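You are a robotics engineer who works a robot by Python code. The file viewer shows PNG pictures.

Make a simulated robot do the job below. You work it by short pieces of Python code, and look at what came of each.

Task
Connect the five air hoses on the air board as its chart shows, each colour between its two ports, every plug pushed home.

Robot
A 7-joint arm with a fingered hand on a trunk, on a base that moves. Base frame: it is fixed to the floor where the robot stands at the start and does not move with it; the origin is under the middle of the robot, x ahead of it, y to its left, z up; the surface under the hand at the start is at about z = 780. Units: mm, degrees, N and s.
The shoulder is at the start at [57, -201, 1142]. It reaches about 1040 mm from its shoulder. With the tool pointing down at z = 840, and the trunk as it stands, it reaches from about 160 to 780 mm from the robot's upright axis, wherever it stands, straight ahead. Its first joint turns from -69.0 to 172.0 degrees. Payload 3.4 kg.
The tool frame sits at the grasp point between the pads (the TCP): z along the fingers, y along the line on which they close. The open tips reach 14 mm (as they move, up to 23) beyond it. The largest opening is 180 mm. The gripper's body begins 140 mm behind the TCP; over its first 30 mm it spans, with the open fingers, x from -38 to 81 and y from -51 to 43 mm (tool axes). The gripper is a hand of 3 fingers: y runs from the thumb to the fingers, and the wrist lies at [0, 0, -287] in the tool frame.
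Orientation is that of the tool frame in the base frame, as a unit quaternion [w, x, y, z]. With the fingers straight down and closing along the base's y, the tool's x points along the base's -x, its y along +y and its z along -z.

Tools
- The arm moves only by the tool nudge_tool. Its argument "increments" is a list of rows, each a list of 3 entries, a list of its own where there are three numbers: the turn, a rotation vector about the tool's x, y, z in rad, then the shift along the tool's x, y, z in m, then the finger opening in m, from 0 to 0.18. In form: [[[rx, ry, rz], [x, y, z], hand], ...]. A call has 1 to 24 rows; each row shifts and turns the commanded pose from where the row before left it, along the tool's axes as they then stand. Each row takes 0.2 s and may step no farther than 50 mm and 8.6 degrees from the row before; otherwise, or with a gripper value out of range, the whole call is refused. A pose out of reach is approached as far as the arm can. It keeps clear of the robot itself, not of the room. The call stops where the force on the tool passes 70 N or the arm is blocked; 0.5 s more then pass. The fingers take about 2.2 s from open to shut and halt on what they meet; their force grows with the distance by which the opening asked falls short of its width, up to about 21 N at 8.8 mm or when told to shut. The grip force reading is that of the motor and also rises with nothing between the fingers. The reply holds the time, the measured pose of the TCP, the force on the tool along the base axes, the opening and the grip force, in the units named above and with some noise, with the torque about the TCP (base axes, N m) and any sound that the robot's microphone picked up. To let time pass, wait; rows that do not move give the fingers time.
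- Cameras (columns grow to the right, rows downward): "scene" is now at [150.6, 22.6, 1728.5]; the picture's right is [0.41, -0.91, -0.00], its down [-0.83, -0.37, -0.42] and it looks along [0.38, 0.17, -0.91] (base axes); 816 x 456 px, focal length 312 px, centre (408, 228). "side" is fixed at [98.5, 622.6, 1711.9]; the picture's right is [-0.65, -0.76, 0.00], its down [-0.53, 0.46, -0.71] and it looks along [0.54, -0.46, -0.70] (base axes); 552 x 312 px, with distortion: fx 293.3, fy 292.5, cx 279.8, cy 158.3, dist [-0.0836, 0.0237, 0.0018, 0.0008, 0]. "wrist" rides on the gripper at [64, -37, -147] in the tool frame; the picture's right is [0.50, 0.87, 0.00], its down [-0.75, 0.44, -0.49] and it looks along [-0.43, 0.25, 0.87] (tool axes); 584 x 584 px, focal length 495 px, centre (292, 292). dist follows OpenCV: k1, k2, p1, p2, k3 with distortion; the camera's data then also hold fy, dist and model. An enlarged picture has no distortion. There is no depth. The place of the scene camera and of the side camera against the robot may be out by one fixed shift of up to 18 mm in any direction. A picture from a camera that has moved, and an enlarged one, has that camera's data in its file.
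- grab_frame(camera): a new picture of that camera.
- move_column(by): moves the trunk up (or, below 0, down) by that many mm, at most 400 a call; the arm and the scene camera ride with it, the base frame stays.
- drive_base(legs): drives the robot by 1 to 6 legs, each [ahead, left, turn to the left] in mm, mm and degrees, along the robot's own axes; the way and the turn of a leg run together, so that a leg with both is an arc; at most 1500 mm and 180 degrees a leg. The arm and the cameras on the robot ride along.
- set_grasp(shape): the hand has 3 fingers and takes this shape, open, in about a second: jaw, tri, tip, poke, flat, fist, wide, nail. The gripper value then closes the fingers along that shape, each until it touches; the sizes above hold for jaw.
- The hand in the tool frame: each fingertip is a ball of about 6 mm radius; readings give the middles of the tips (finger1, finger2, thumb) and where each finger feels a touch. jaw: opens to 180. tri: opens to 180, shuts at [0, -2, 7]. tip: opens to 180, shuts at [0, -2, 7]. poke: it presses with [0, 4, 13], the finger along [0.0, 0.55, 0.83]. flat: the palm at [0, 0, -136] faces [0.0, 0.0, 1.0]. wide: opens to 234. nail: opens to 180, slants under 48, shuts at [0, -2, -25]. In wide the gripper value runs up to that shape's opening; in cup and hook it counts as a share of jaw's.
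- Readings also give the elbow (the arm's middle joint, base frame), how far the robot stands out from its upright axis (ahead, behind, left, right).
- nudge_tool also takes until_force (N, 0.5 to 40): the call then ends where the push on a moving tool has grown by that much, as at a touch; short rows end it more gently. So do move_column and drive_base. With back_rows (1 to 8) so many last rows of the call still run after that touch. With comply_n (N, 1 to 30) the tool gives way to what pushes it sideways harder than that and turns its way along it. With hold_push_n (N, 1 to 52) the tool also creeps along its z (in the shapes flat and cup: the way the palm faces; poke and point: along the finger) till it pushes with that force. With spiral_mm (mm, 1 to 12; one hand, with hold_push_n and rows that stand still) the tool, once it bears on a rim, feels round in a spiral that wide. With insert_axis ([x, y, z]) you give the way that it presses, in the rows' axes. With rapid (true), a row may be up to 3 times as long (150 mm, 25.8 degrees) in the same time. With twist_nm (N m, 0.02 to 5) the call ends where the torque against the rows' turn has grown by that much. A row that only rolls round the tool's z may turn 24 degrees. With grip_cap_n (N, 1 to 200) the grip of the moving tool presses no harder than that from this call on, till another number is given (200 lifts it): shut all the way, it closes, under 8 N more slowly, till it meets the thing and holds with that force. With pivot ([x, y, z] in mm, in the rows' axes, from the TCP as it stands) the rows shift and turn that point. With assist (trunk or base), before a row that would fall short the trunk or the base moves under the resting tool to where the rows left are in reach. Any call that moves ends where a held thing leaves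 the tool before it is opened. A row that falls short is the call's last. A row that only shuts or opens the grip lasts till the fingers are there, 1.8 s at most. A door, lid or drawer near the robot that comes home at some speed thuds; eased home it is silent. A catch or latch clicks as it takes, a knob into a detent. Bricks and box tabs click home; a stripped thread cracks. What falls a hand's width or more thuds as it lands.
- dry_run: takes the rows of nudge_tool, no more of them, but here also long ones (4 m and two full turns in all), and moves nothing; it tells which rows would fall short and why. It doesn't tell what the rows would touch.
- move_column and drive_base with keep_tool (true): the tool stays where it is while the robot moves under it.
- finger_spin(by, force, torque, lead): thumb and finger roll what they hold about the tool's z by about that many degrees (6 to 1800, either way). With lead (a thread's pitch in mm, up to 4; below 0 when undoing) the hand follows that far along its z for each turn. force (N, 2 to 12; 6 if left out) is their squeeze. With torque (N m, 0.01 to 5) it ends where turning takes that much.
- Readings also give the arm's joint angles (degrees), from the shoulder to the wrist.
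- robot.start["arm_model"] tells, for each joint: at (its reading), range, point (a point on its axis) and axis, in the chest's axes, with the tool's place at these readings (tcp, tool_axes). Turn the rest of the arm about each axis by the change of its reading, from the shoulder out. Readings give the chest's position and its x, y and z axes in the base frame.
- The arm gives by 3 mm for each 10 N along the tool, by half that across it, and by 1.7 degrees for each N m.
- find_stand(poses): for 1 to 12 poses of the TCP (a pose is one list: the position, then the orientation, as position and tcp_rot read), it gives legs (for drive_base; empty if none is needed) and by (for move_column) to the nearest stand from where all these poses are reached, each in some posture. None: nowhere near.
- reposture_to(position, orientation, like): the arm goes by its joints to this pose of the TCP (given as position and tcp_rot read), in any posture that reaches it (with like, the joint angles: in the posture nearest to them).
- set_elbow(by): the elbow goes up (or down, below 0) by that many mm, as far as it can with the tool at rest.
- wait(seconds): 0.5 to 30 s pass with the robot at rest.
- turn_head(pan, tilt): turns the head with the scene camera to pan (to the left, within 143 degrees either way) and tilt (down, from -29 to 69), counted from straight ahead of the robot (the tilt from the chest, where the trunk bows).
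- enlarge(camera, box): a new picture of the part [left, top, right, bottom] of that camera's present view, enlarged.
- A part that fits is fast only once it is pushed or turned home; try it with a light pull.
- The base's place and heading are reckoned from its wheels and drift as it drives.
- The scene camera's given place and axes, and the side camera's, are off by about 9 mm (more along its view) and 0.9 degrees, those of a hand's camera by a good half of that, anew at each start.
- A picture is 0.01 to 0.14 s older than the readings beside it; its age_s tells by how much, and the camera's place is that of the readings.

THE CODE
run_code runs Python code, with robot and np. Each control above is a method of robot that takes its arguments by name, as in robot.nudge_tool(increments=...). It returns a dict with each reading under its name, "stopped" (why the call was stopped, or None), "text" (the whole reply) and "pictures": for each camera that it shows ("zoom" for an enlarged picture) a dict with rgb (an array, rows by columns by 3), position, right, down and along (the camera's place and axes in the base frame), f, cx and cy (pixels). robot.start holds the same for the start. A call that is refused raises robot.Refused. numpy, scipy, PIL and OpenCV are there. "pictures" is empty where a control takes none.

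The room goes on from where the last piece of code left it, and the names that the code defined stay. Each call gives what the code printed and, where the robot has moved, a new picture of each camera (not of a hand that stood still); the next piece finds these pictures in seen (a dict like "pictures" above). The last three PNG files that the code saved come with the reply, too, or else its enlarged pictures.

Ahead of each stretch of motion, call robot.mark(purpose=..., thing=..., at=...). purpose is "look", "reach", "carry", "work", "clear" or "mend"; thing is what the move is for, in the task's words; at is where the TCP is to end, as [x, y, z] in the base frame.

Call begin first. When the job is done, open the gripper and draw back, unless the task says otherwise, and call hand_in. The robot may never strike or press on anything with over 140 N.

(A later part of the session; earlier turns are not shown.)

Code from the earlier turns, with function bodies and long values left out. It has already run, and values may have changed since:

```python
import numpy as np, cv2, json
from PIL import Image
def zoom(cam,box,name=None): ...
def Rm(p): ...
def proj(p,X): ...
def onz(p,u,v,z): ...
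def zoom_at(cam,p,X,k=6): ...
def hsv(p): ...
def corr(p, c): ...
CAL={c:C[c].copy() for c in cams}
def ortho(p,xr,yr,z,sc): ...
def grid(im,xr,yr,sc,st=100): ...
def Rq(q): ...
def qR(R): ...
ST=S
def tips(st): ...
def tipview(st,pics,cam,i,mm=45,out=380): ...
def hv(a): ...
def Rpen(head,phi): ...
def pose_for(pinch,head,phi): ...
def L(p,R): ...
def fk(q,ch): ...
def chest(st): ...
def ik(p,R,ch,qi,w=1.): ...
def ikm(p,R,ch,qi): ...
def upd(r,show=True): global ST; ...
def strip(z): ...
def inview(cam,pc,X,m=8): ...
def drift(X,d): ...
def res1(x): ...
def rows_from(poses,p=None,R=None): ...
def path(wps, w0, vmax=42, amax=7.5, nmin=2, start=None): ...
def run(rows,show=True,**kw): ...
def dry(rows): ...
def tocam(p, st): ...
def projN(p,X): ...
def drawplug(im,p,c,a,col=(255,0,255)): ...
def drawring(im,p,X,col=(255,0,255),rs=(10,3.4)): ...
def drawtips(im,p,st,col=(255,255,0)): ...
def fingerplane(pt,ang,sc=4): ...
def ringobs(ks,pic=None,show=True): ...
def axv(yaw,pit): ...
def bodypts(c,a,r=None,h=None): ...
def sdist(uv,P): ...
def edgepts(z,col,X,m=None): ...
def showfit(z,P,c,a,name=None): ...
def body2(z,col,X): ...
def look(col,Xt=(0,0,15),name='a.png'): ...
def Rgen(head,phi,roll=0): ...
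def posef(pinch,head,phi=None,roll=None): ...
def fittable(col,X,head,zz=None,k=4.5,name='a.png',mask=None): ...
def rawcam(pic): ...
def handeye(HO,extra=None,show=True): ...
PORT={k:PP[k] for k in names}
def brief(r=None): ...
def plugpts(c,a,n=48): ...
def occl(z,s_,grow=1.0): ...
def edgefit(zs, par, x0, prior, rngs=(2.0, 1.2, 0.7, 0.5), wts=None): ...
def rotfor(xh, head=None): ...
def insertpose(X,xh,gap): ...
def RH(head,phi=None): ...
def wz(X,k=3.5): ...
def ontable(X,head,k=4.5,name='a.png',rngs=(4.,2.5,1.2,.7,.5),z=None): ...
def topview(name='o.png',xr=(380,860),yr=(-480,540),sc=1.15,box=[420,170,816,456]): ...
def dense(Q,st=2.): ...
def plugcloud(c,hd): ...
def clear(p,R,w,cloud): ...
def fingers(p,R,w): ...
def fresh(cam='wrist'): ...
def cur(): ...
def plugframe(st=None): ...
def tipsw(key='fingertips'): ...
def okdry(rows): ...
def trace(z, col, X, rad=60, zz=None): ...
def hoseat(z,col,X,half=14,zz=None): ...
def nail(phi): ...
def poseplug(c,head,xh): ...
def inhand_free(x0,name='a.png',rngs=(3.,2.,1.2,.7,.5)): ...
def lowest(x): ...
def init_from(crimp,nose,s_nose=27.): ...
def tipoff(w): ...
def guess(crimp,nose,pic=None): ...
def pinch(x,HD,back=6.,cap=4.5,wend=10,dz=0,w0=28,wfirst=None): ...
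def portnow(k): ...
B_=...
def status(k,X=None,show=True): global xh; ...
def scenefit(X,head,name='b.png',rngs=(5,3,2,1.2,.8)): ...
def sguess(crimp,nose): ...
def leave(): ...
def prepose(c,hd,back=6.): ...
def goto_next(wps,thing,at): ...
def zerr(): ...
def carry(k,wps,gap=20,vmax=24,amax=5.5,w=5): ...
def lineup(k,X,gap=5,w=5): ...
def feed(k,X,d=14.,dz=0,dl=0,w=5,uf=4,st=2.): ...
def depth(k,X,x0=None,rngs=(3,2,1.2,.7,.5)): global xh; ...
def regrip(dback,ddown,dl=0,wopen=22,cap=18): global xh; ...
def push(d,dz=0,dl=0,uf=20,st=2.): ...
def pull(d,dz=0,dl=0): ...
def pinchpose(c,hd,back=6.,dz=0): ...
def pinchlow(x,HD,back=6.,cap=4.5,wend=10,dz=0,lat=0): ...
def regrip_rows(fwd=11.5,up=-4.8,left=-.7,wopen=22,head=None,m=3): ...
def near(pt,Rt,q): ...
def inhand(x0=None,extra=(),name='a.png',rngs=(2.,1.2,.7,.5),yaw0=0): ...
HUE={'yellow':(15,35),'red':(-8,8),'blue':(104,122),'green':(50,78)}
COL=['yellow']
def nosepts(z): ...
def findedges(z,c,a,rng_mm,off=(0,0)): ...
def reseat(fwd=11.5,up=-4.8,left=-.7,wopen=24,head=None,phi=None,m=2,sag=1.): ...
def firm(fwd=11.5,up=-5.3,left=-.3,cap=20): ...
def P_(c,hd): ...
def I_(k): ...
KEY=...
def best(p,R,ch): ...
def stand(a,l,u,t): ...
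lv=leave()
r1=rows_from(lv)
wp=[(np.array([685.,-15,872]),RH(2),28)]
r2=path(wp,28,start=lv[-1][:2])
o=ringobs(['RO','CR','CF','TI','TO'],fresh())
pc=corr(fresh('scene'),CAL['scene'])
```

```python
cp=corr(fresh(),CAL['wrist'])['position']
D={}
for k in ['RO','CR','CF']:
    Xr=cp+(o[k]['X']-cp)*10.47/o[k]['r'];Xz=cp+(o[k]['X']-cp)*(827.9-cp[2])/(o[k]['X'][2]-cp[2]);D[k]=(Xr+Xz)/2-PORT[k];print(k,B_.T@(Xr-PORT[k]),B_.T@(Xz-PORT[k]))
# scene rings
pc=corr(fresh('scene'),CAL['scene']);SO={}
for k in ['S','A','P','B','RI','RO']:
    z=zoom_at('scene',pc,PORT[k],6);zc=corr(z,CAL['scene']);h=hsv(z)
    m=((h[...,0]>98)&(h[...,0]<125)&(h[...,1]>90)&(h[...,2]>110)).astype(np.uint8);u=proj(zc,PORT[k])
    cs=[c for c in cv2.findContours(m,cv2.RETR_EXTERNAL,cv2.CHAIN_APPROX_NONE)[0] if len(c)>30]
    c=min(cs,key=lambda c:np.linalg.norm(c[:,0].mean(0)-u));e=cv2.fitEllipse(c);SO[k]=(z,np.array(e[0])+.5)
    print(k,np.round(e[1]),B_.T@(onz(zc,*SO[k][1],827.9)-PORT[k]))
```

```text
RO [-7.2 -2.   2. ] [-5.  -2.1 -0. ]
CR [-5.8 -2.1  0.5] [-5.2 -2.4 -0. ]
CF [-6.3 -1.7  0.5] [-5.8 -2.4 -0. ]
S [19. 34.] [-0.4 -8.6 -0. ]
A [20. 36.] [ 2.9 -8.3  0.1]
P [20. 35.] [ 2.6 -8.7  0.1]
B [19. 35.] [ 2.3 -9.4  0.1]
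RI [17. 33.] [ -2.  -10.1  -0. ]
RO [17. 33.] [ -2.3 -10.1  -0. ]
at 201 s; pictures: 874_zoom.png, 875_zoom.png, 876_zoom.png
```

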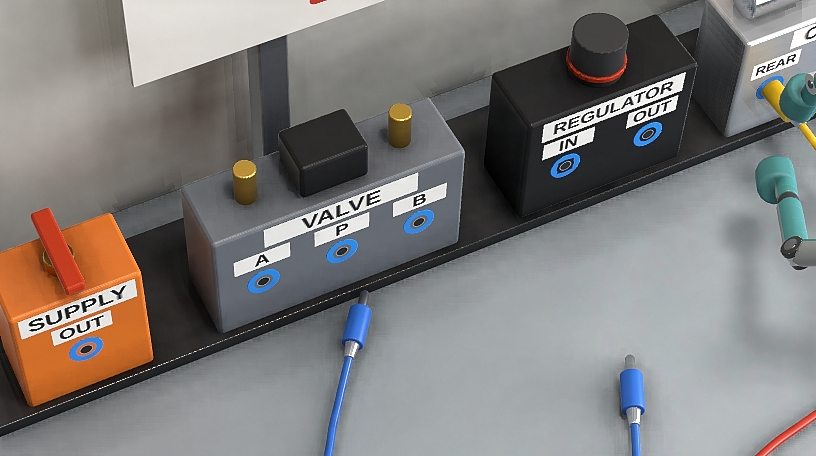

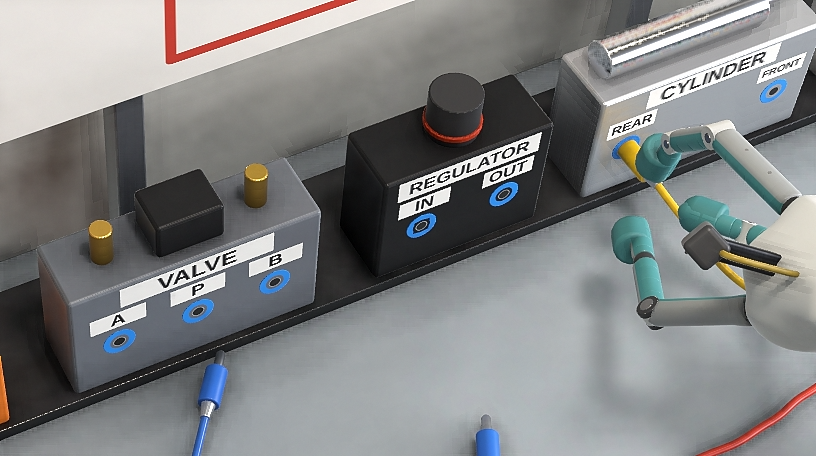

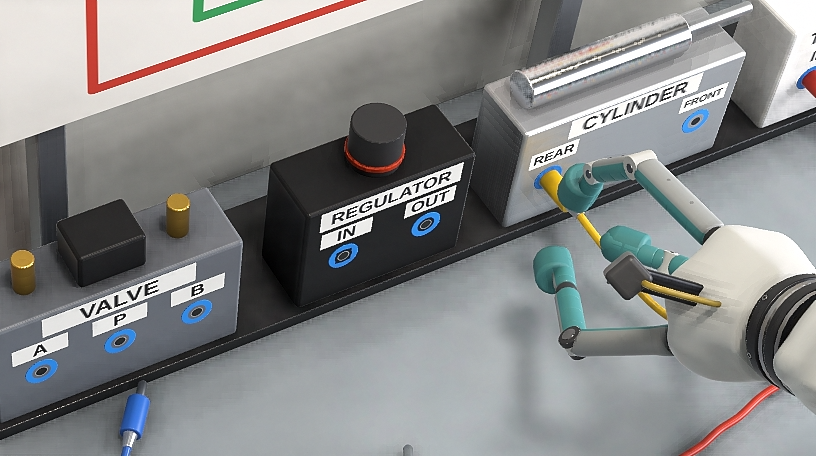

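```python
for k in 'APB':PORT[k]=PORT[k]+B_@np.array([3.3,.7,0])
for k in PORT:PORT[k]=PORT[k]+B_@np.array([-5.5,-2.2,0])
pcs=fresh('scene');CAL['scene']=CAL['scene'].copy();CAL['scene'][3:]+=Rm(pcs)@(B_@np.array([-3.6,7.3,0]))
for k in SO:print(k,B_.T@(onz(corr(SO[k][0],CAL['scene']),*SO[k][1],827.9)-PORT[k]))
xs=scenefit(np.array([593.,120]),-19)
pre,Rg=prepose(xs,xs[3]);print(pre)
wps=[(np.array([615.,75,858]),RH(-11),28),(pre,Rg,28)]
rows=path(wps,28);print(len(rows),okdry(rows))
print(robot.dry_run(increments=rows_from(wps+[pinchpose(xs,xs[3])+(10,),(np.array([650,80,860.]),RH(-5),5),I_('RO')+(5,)]))['text'])
```

```text
S [ 1.5  0.9 -0. ]
A [1.5 0.5 0.1]
P [1.2 0.1 0.1]
B [ 0.9 -0.6  0.1]
RI [-0.1 -0.6 -0. ]
RO [-0.4 -0.6 -0. ]
on bench [595.  123.1 786.  -19.8] sd [0.3 0.2 0.4 0.6]
[573.7 130.8 820.9]
6 True
every row is in reach
fingertips at the last pose, as now bent (base frame): [[735.0, 51.0, 848.0], [720.0, 31.0, 823.0], [715.0, 66.0, 824.0]]
at 201 s; pictures: scene, wrist, side, b.png
```

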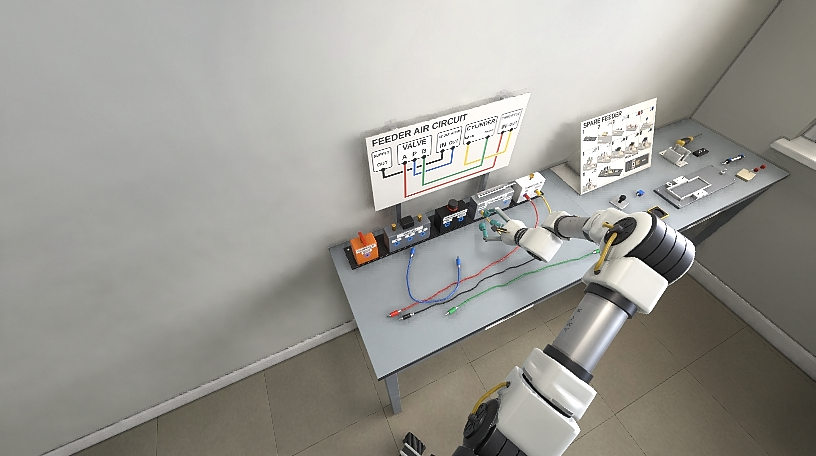

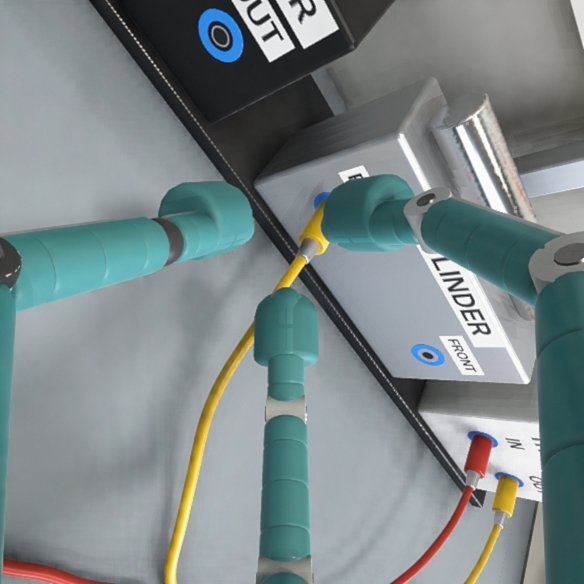

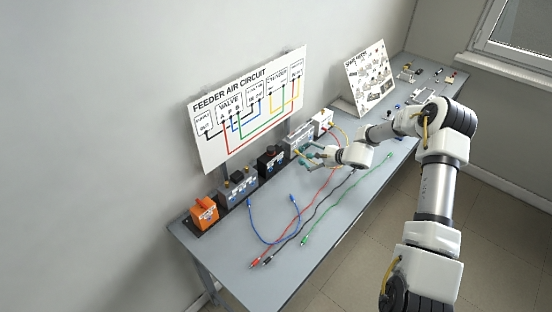

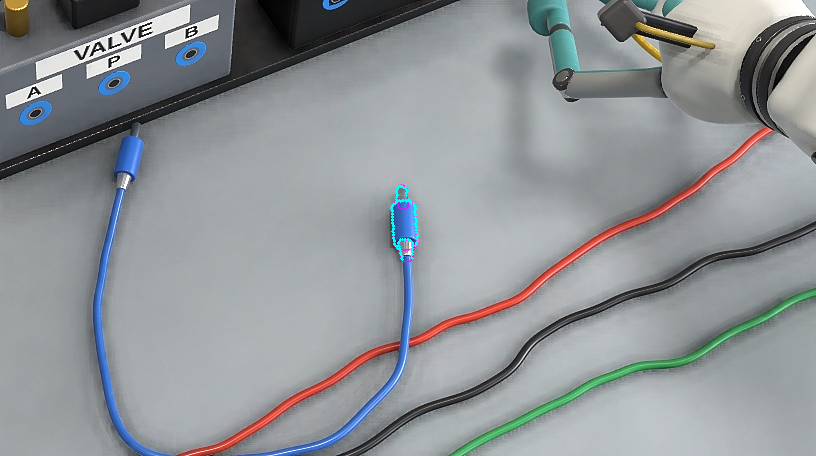

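```python
COL[0]='blue'
robot.mark(purpose='reach',thing='blue hose, right plug',at=[588,126,796])
run(rows,False);brief()
xy=ontable(xs[:3],xs[3],rngs=(6,4,2.5,1.2,.7,.5));print(zerr())
```

```text
t 202.8 pos [575.1 130.4 821.2] F [0.2, 0.0, 0.3]  w 28.1 grip 0.0 q [  -6.  122.  -61.  134.  -10.  -65. -137.]
 tips(pen) [[-0.1, -21.2, 6.8], [17.4, 10.7, 8.8], [-17.2, 9.7, 7.6]] touch(pen) []
on bench [597.4 121.5 785.8 -20.1] sd [0.3 0.3 0.4 0.2]
0.3247892085830131
at 203 s; pictures: scene, wrist, side, a.png
```

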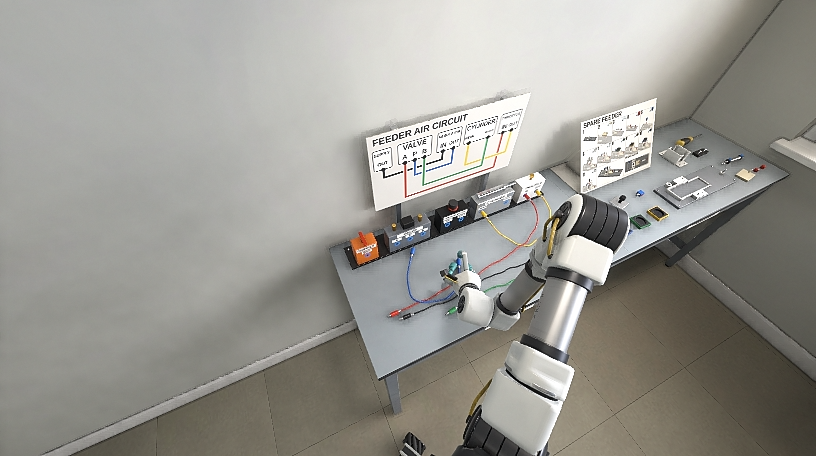

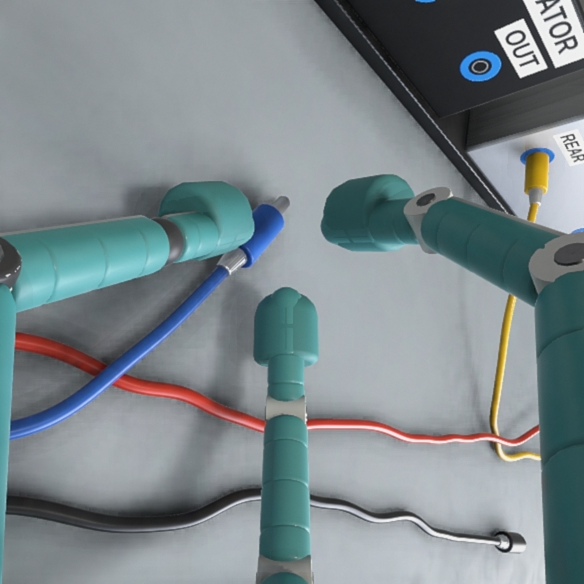

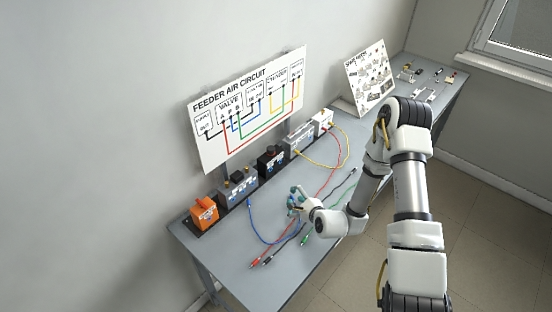

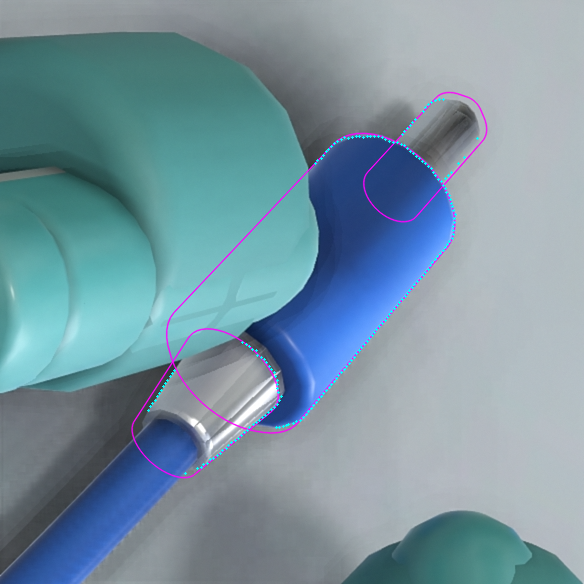

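```python
pinch(xy,xy[3],back=6.5,dz=-1.5-zerr())
xh=inhand(yaw0=0,rngs=(3,2,1.2,.7,.5))
```

```text
t 204.7 pos [589.4 126.  795.6] F [-0.3, 0.1, 2.5] [-0.08, 0.89, 2.47] w 16.9 grip 3.1 q [  -8.  118.  -58.  130.  -11.  -65. -138.]
 tips(pen) [[-0.1, -8.6, 6.0], [12.7, 5.2, 6.3], [-10.7, 6.4, 6.0]] touch(pen) [None, [7.2, 5.3, 7.2], [-9.4, 8.5, 9.9]]
aim [589.6 124.3 794.8] at [588.6 126.3 795.1] tips z [798.9 787.3 786.4]
in hand: centre [ 11.8  -2.1 -11.2] yaw -0.5 pitch -2.6 sd [0.7 0.4 0.8 0.4 0.6] tip [ 39.4  -2.3 -12.5] | pinch behind centre 10.1 above axis 2.6 world z 783.9
at 205 s; pictures: scene, wrist, side, a.png
```

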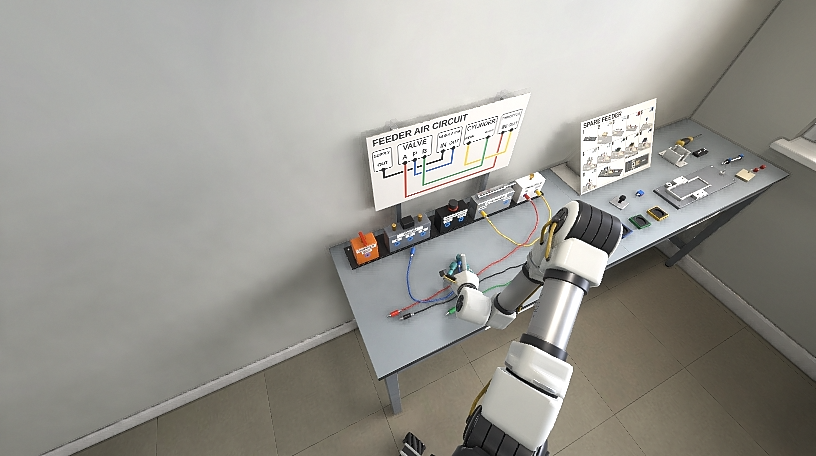

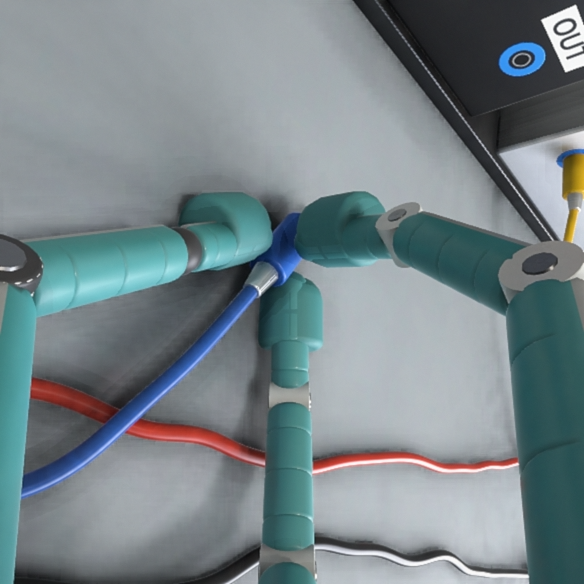

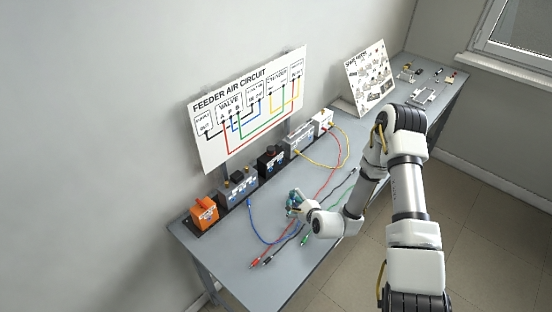

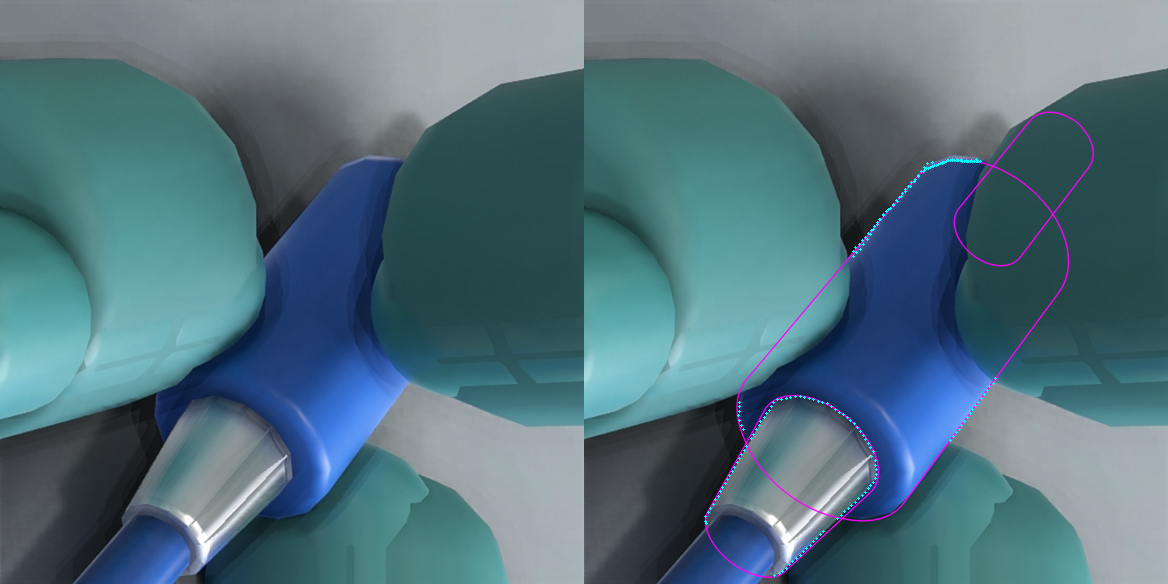

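```python
xh=np.array([10.3,-1.2,-10.,0,2.5])
robot.mark(purpose='carry',thing='blue hose, right plug',at=[float(a) for a in insertpose(PORT['RO'],xh,16)[0]])
if carry('RO',[((625,105,842),-15),((680,62,882),-2),((697,46,868),6)],gap=16):
    X=status('RO')
    topview(xr=(420,830),yr=(-400,460),sc=1.35,box=[340,180,600,340])
```

```text
11
t 207.8 pos [696.4  45.2 839.9] F [-0.2, 0.3, -0.3]  w 15.4 grip 3.0 q [  30.  117.  -74.   91. -100.  -10.  -81.]
 tips(pen) [[0.7, -7.8, 6.2], [11.2, 5.8, 6.5], [-10.7, 6.4, 6.0]] touch(pen) [[1.2, -3.6, 8.3], [6.6, 6.6, 7.4], [-7.1, 6.5, 6.2]]
in hand: centre [ 11.8  -1.1 -11.1] yaw -0.5 pitch -1.0 sd [0.8 0.4 0.9 0.4 0.7] tip [ 39.4  -1.3 -11.6] | pinch behind centre 10.1 above axis 2.3 world z 826.9
RO left,up,radius [-0.91, 0.11, 10.57] inl 0.95 D 204
tip-port(fwd,left,up) [-14.6  -0.9  -3.6] (seen) axis [-0.3 -3.9] F(fwd,left,up) [-0.2  0.3 -0.3]
at 208 s; pictures: scene, wrist, side, a.png, o.png
```

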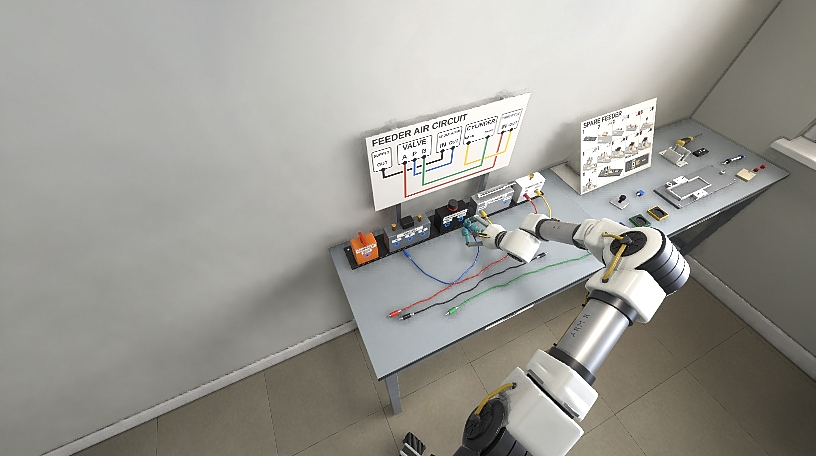

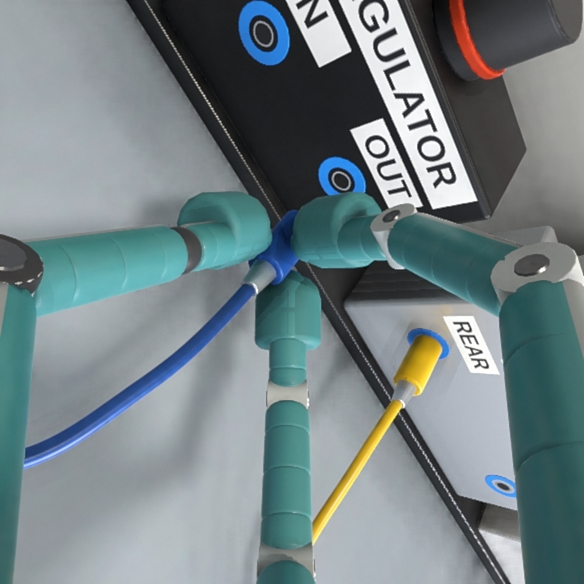

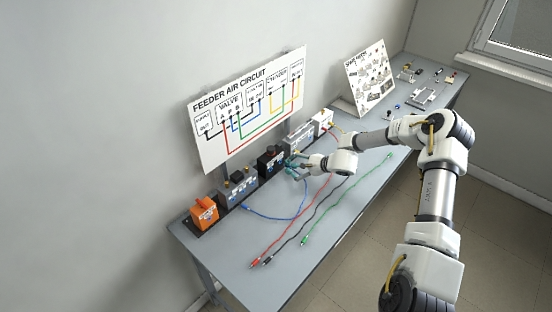

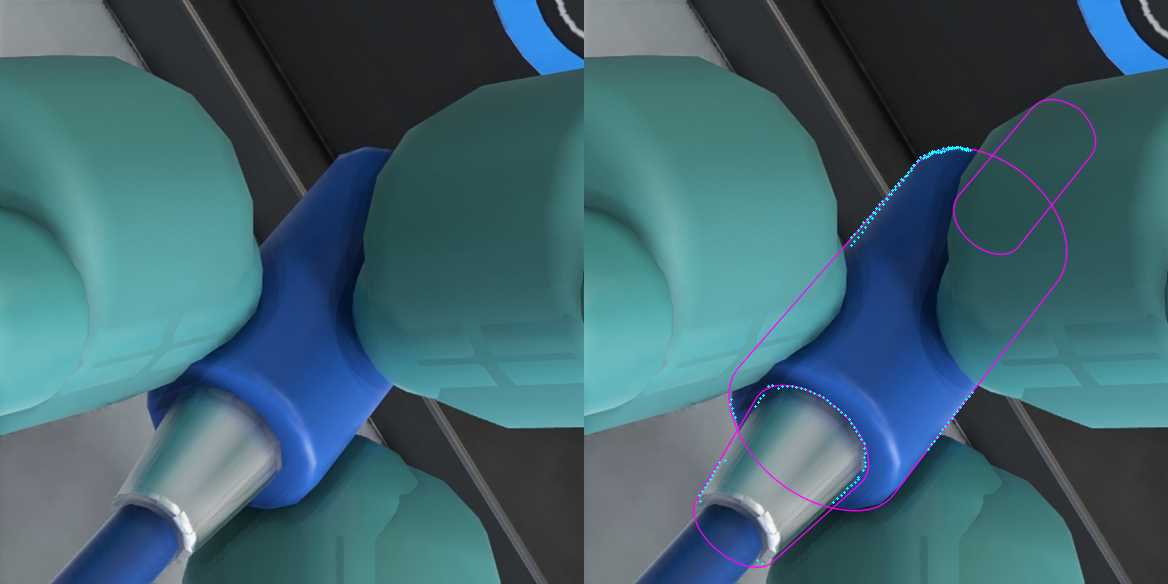

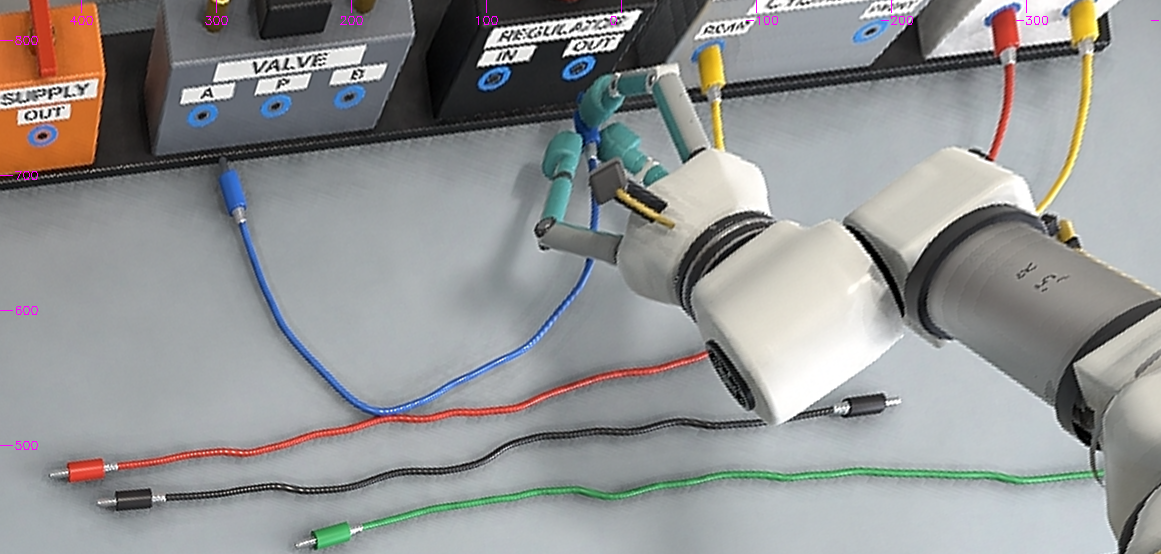

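```python
robot.mark(purpose='work',thing='blue hose plug into REGULATOR OUT',at=[float(a) for a in insertpose(X,xh,-14)[0]])
X=lineup('RO',X,gap=4)
```

```text
t 209.4 pos [705.3  48.4 839.6] F [0.2, 0.3, -0.8]  w 15.4 grip 2.8 q [ 39. 115. -82.  90. -93. -12. -93.]
 tips(pen) [[0.7, -7.8, 6.2], [11.2, 5.8, 6.5], [-10.7, 6.4, 6.0]] touch(pen) [[0.4, -3.0, 8.6], [7.2, 7.4, 7.0], [-6.7, 6.5, 5.7]]
in hand: centre [ 11.6  -1.  -10.9] yaw -0.6 pitch -0.8 sd [0.8 0.4 0.9 0.4 0.7] tip [ 39.2  -1.3 -11.3] | pinch behind centre 9.9 above axis 2.2 world z 828.3
RO left,up,radius [-0.78, 0.87, 10.53] inl 0.91 D 199
tip-port(fwd,left,up) [-4.3  0.9 -0.7] (seen) axis [0.  0.4] F(fwd,left,up) [ 0.2  0.3 -0.8]
at 209 s; pictures: scene, wrist, side, a.png
```

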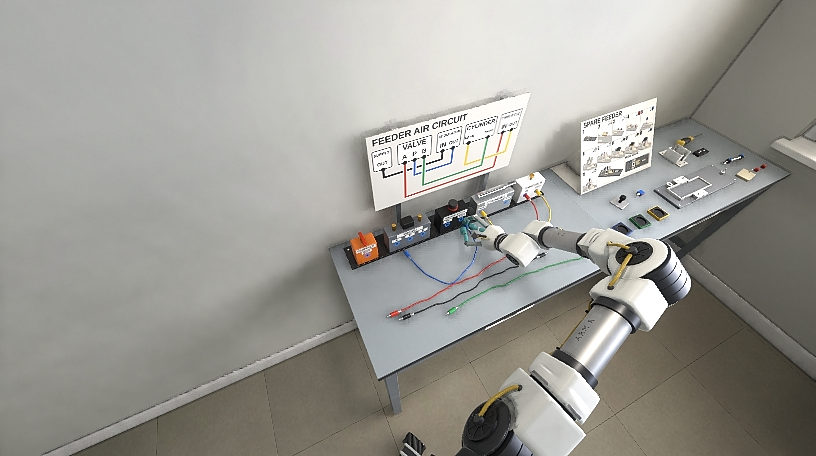

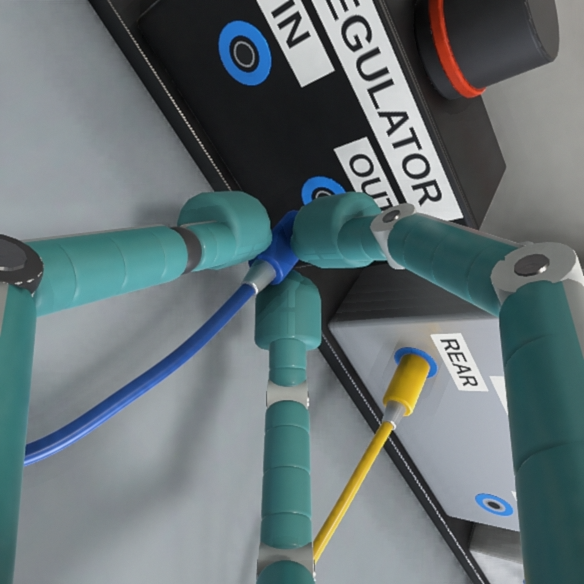

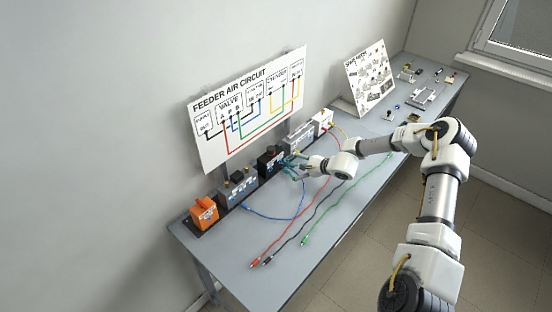

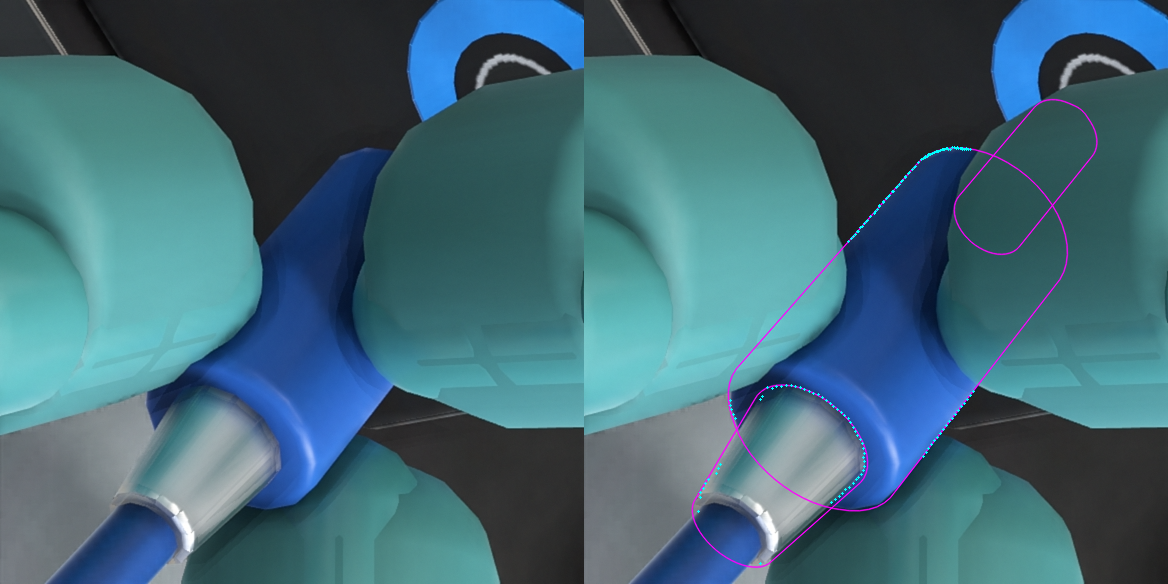

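```python
feed('RO',X,14.,dz=.6,dl=-.8,uf=5.5,st=2);depth('RO',X,xh-[1.5,0,0,0,0])
```

```text
t 211.2 pos [718.1  48.  839.8] F [-3.1, -0.6, -0.7]  w 15.8 grip 3.4 q [ 37. 114. -78.  88. -96. -11. -89.]
 tips(pen) [[0.7, -7.8, 6.2], [11.0, 6.3, 5.3], [-10.7, 6.4, 6.0]] touch(pen) [[0.6, -3.9, 8.5], [7.0, 6.9, 6.1], [-6.8, 6.8, 6.2]]
moved [12.1 -2.   0.4]
in hand: centre [11.8  0.6 -7.3] yaw 8.1 pitch 17.1 sd [0.8 0.4 0.8 0.8 1.4] tip [37.9  4.3  0.9] | pinch behind centre 10.5 above axis 1.9 world z 832.4
tip-port [ 6.1  4.4 11.8] axis [ 8.3 17.9] F [-3.2 -0.2 -0.7]
at 211 s; pictures: scene, wrist, side, a.png
```

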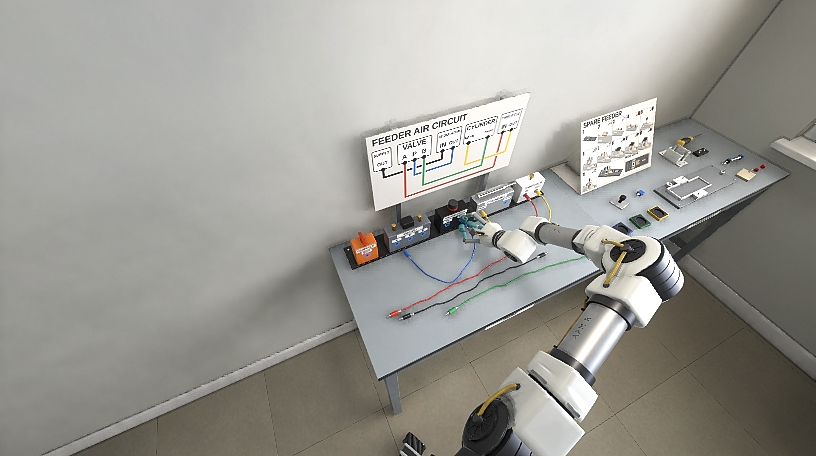

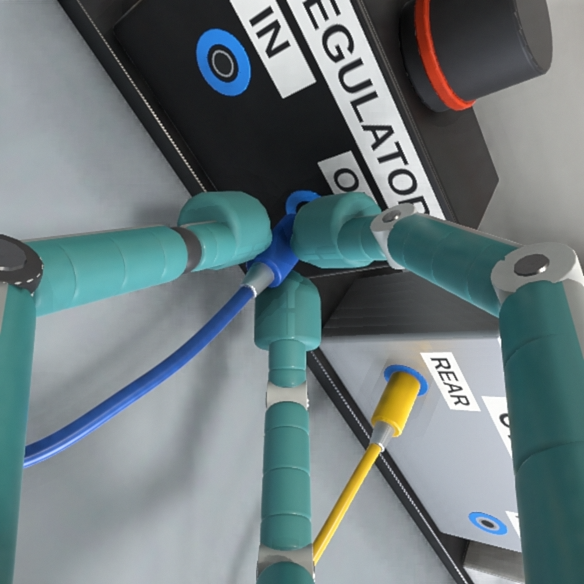

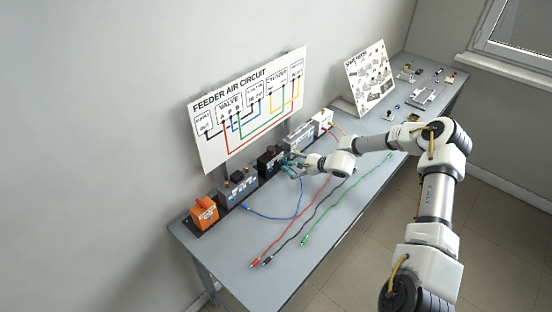

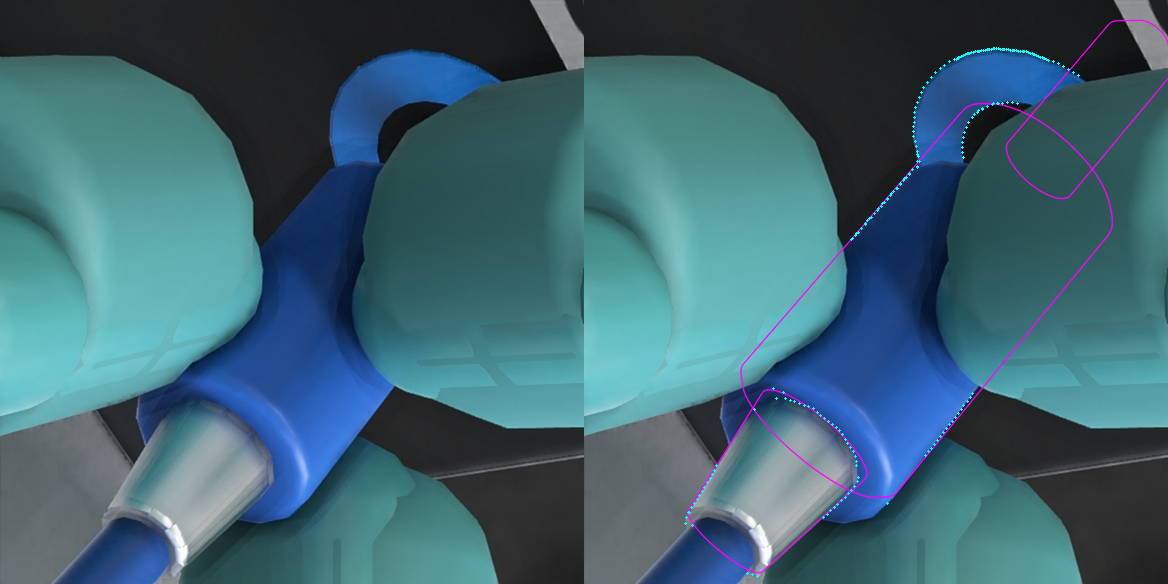

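```python
z=zoom('wrist',[218,180,338,300]);h=hsv(z);print(h[200,330],h[300,300],h[120,350],h[80,420],h[155,355])
HUE['blue']=(109,122)
depth('RO',X,[10.1,-1,-10.9,-.6,-.8],rngs=(1.2,.7,.5))
```

```text
[109 202 101] [109 196 138] [107 186 159] [106 199 186] [106 205 172]
in hand: centre [ 10.2  -1.2 -11. ] yaw -0.8 pitch -1.8 sd [0.7 0.4 0.8 0.4 0.9] tip [ 37.8  -1.6 -11.9] | pinch behind centre 9.2 above axis 2.2 world z 828.6
tip-port [ 6.4 -1.4 -0.9] axis [-0.2 -0.7] F [-3.2 -0.2 -0.7]
at 211 s; pictures: a.png
```

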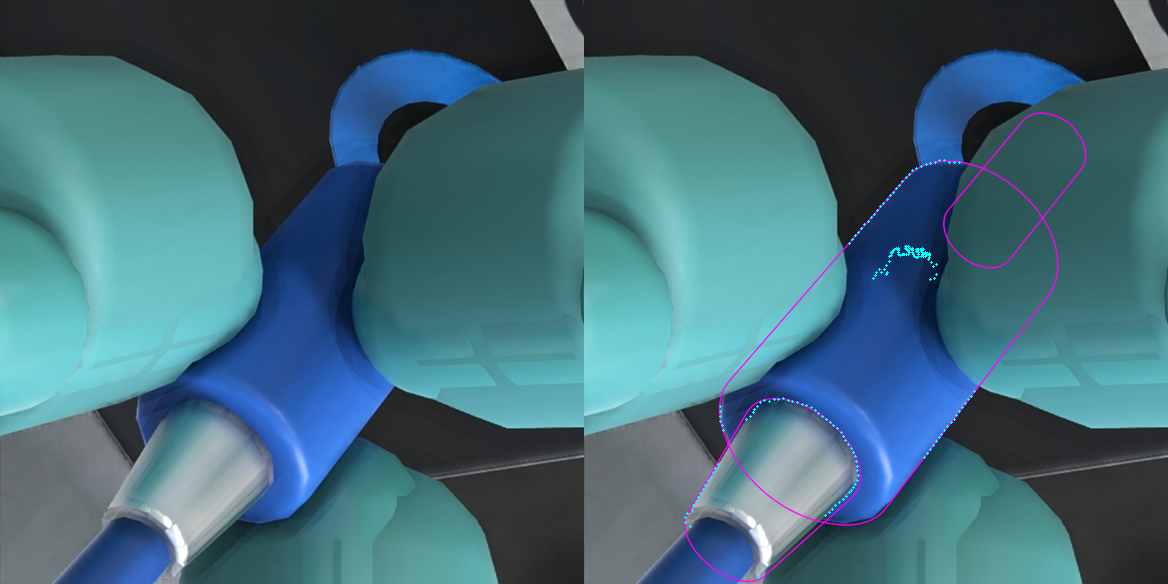

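```python
COL[0]=None
rows,pg,Rg=reseat(fwd=12,up=-5.)
if okdry(rows):
    run(rows,False);brief();print('err',B_.T@(cur()[0]-pg))
    depth('RO',X,[11,-.7,-5.8,0,4])
```

```text
pinch point moves [-1.7 -0.4 -6.2]
t 213.1 pos [717.6  47.8 833.4] F [-0.2, -0.1, -0.3]  w 22.1 grip 0.0 q [ 38. 113. -79.  88. -94.  -9. -91.]
 tips(pen) [[0.2, -17.7, 7.8], [15.4, 9.5, 7.4], [-15.2, 9.2, 8.4]] touch(pen) []
err [ 2.9  1.7 -0.3]
in hand: centre [10.1 -0.5 -9.1] yaw -1.2 pitch 6.9 sd [0.5 0.3 0.5 0.3 0.7] tip [37.4 -1.1 -5.8] | pinch behind centre 9.0 above axis -1.9 world z 823.8
tip-port [ 7.1 -0.1 -1.9] axis [-1.2  7. ] F [-0.2 -0.1 -0.3]
at 213 s; pictures: scene, wrist, side, a.png
```

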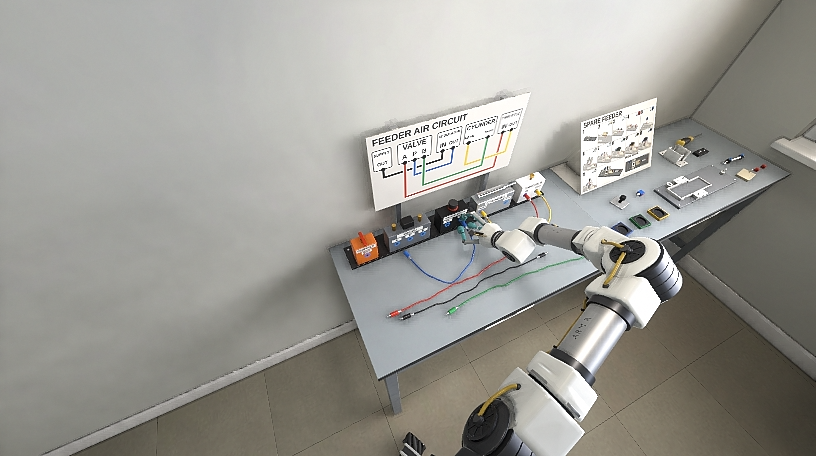

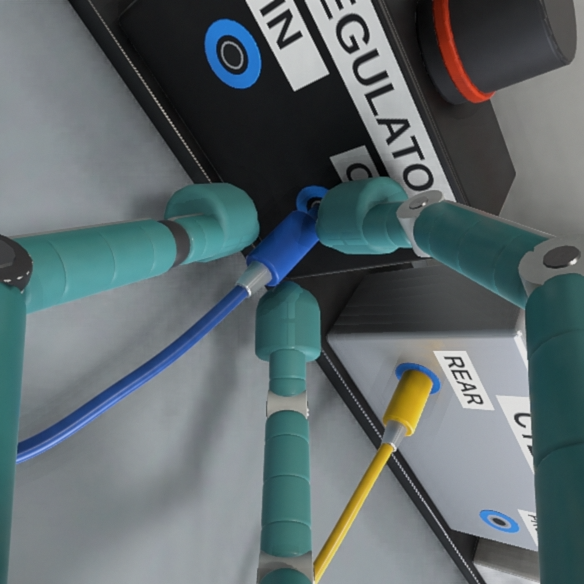

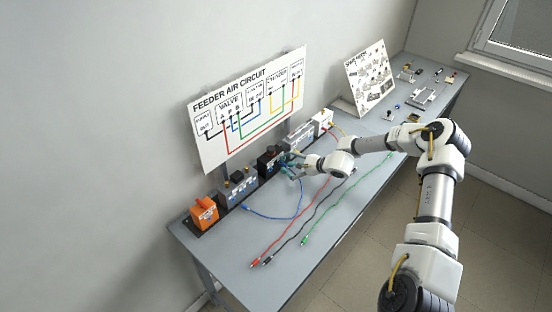

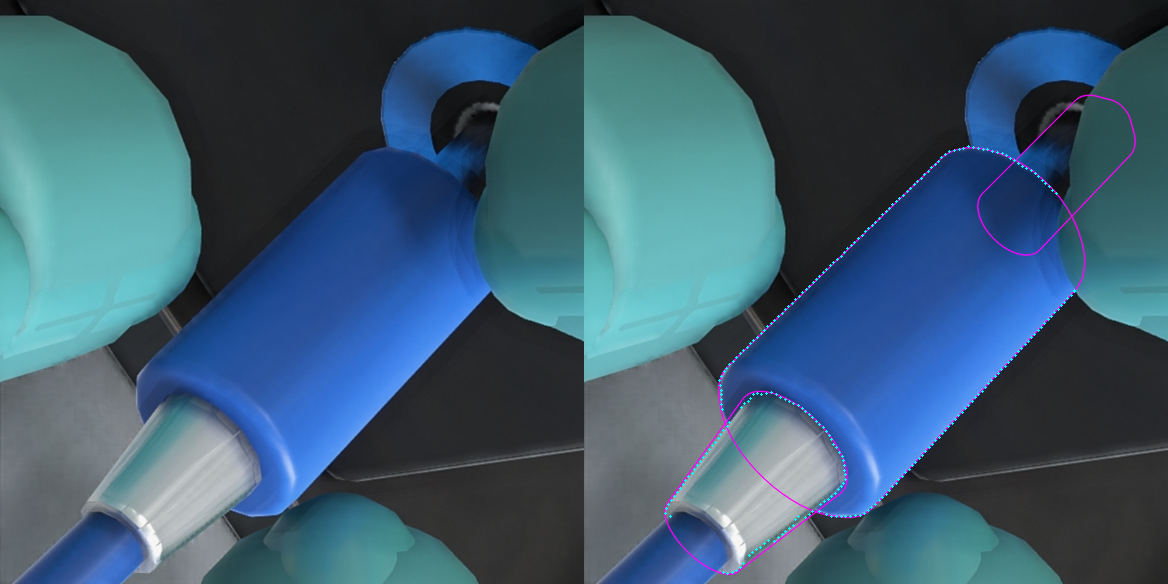

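```python
firm(fwd=12.7,up=-7.,left=-.6);depth('RO',X,[12,-.6,-5.6,0,2],rngs=(2,1.2,.7,.5))
```

```text
shift [-2.6  0.1 -2.1]
t 214.9 pos [714.8  48.  833.6] F [0.3, 0.5, 4.3] [-0.13, -0.18, 1.35] w 12.9 grip 19.6 q [ 39. 113. -80.  88. -93. -10. -93.]
 tips(pen) [[1.1, -13.0, 5.7], [10.3, 3.2, 7.0], [-8.5, 5.1, 5.6]] touch(pen) [[0.4, -10.5, 11.8], [7.4, 3.0, 6.1], [-5.8, 4.8, 5.3]]
in hand: centre [10.6 -1.  -5.1] yaw 3.1 pitch -1.2 sd [0.9 0.4 0.9 0.6 0.9] tip [38.2  0.5 -5.7] | pinch behind centre 7.6 above axis -2.0 world z 829.1
tip-port [ 6.4  0.  -0.4] axis [ 3.1 -0.6] F [-0.2 -0.2  1.4]
at 215 s; pictures: scene, wrist, side, a.png
```

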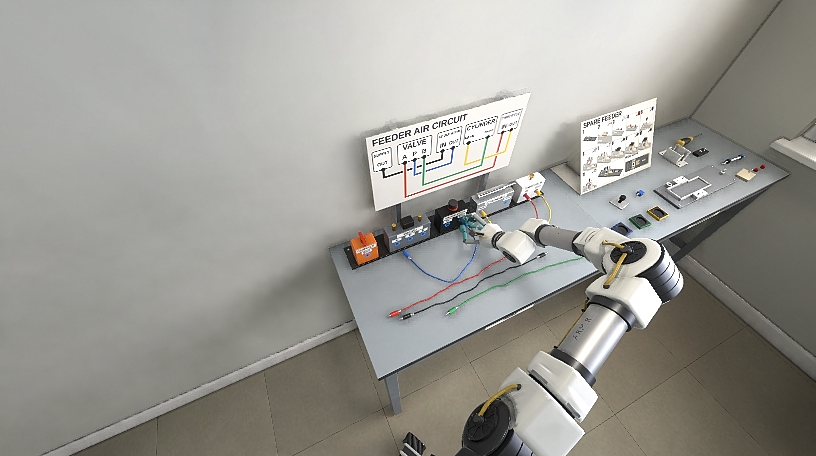

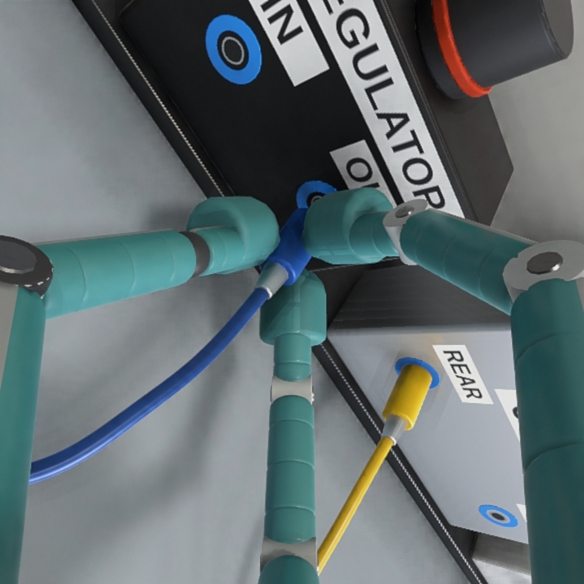

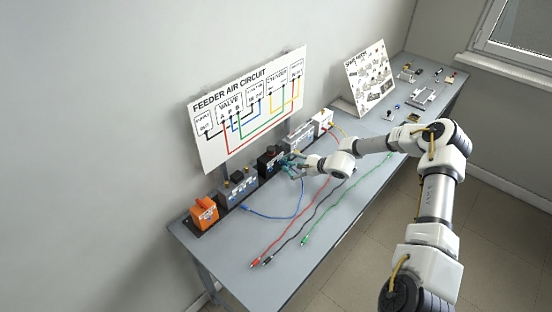

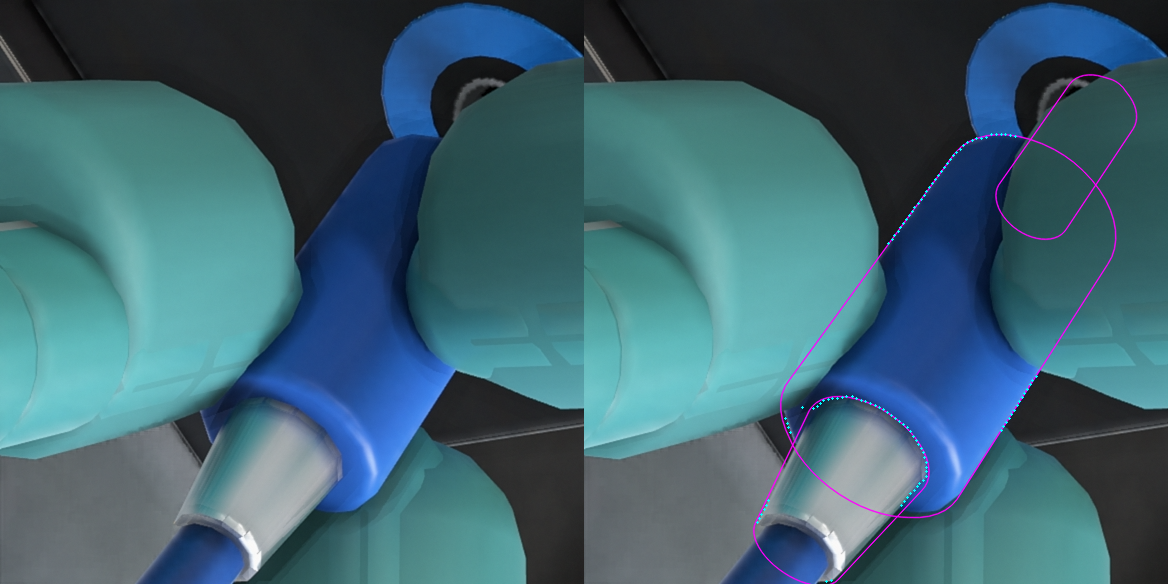

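```python
push(19.,dz=.3,dl=.8,uf=26);print(B_.T@np.array(ST['wrist_torque'])*1000);depth('RO',X,[8.3,-1,-5.6,1,-1],rngs=(1.5,1.,.7,.5))
```

```text
t 217.4 pos [728.4  49.9 835.8] F [-14.2, -1.5, 6.2]  w 14.4 grip 20.0 q [ 35. 112. -76.  86. -98.  -8. -87.]
 tips(pen) [[0.8, -10.8, 5.0], [8.9, 5.6, 6.7], [-9.7, 5.2, 5.6]] touch(pen) [[0.6, -9.1, 11.1], [6.6, 5.6, 5.7], [-7.5, 4.9, 6.0]]
 >> heard: snap
moved [10.1  1.9 -0.4]
[ -18.2 -138.8   30. ]
in hand: centre [ 8.  -0.2 -5.6] yaw -0.7 pitch -1.2 sd [1.  0.5 1.  0.6 0.9] tip [35.6 -0.6 -6.1] | pinch behind centre 5.9 above axis -2.5 world z 828.2
tip-port [13.9  0.8 -1.3] axis [-0.8 -0.9] F [-14.3   0.4   6.2]
at 217 s; pictures: scene, wrist, side, a.png
```

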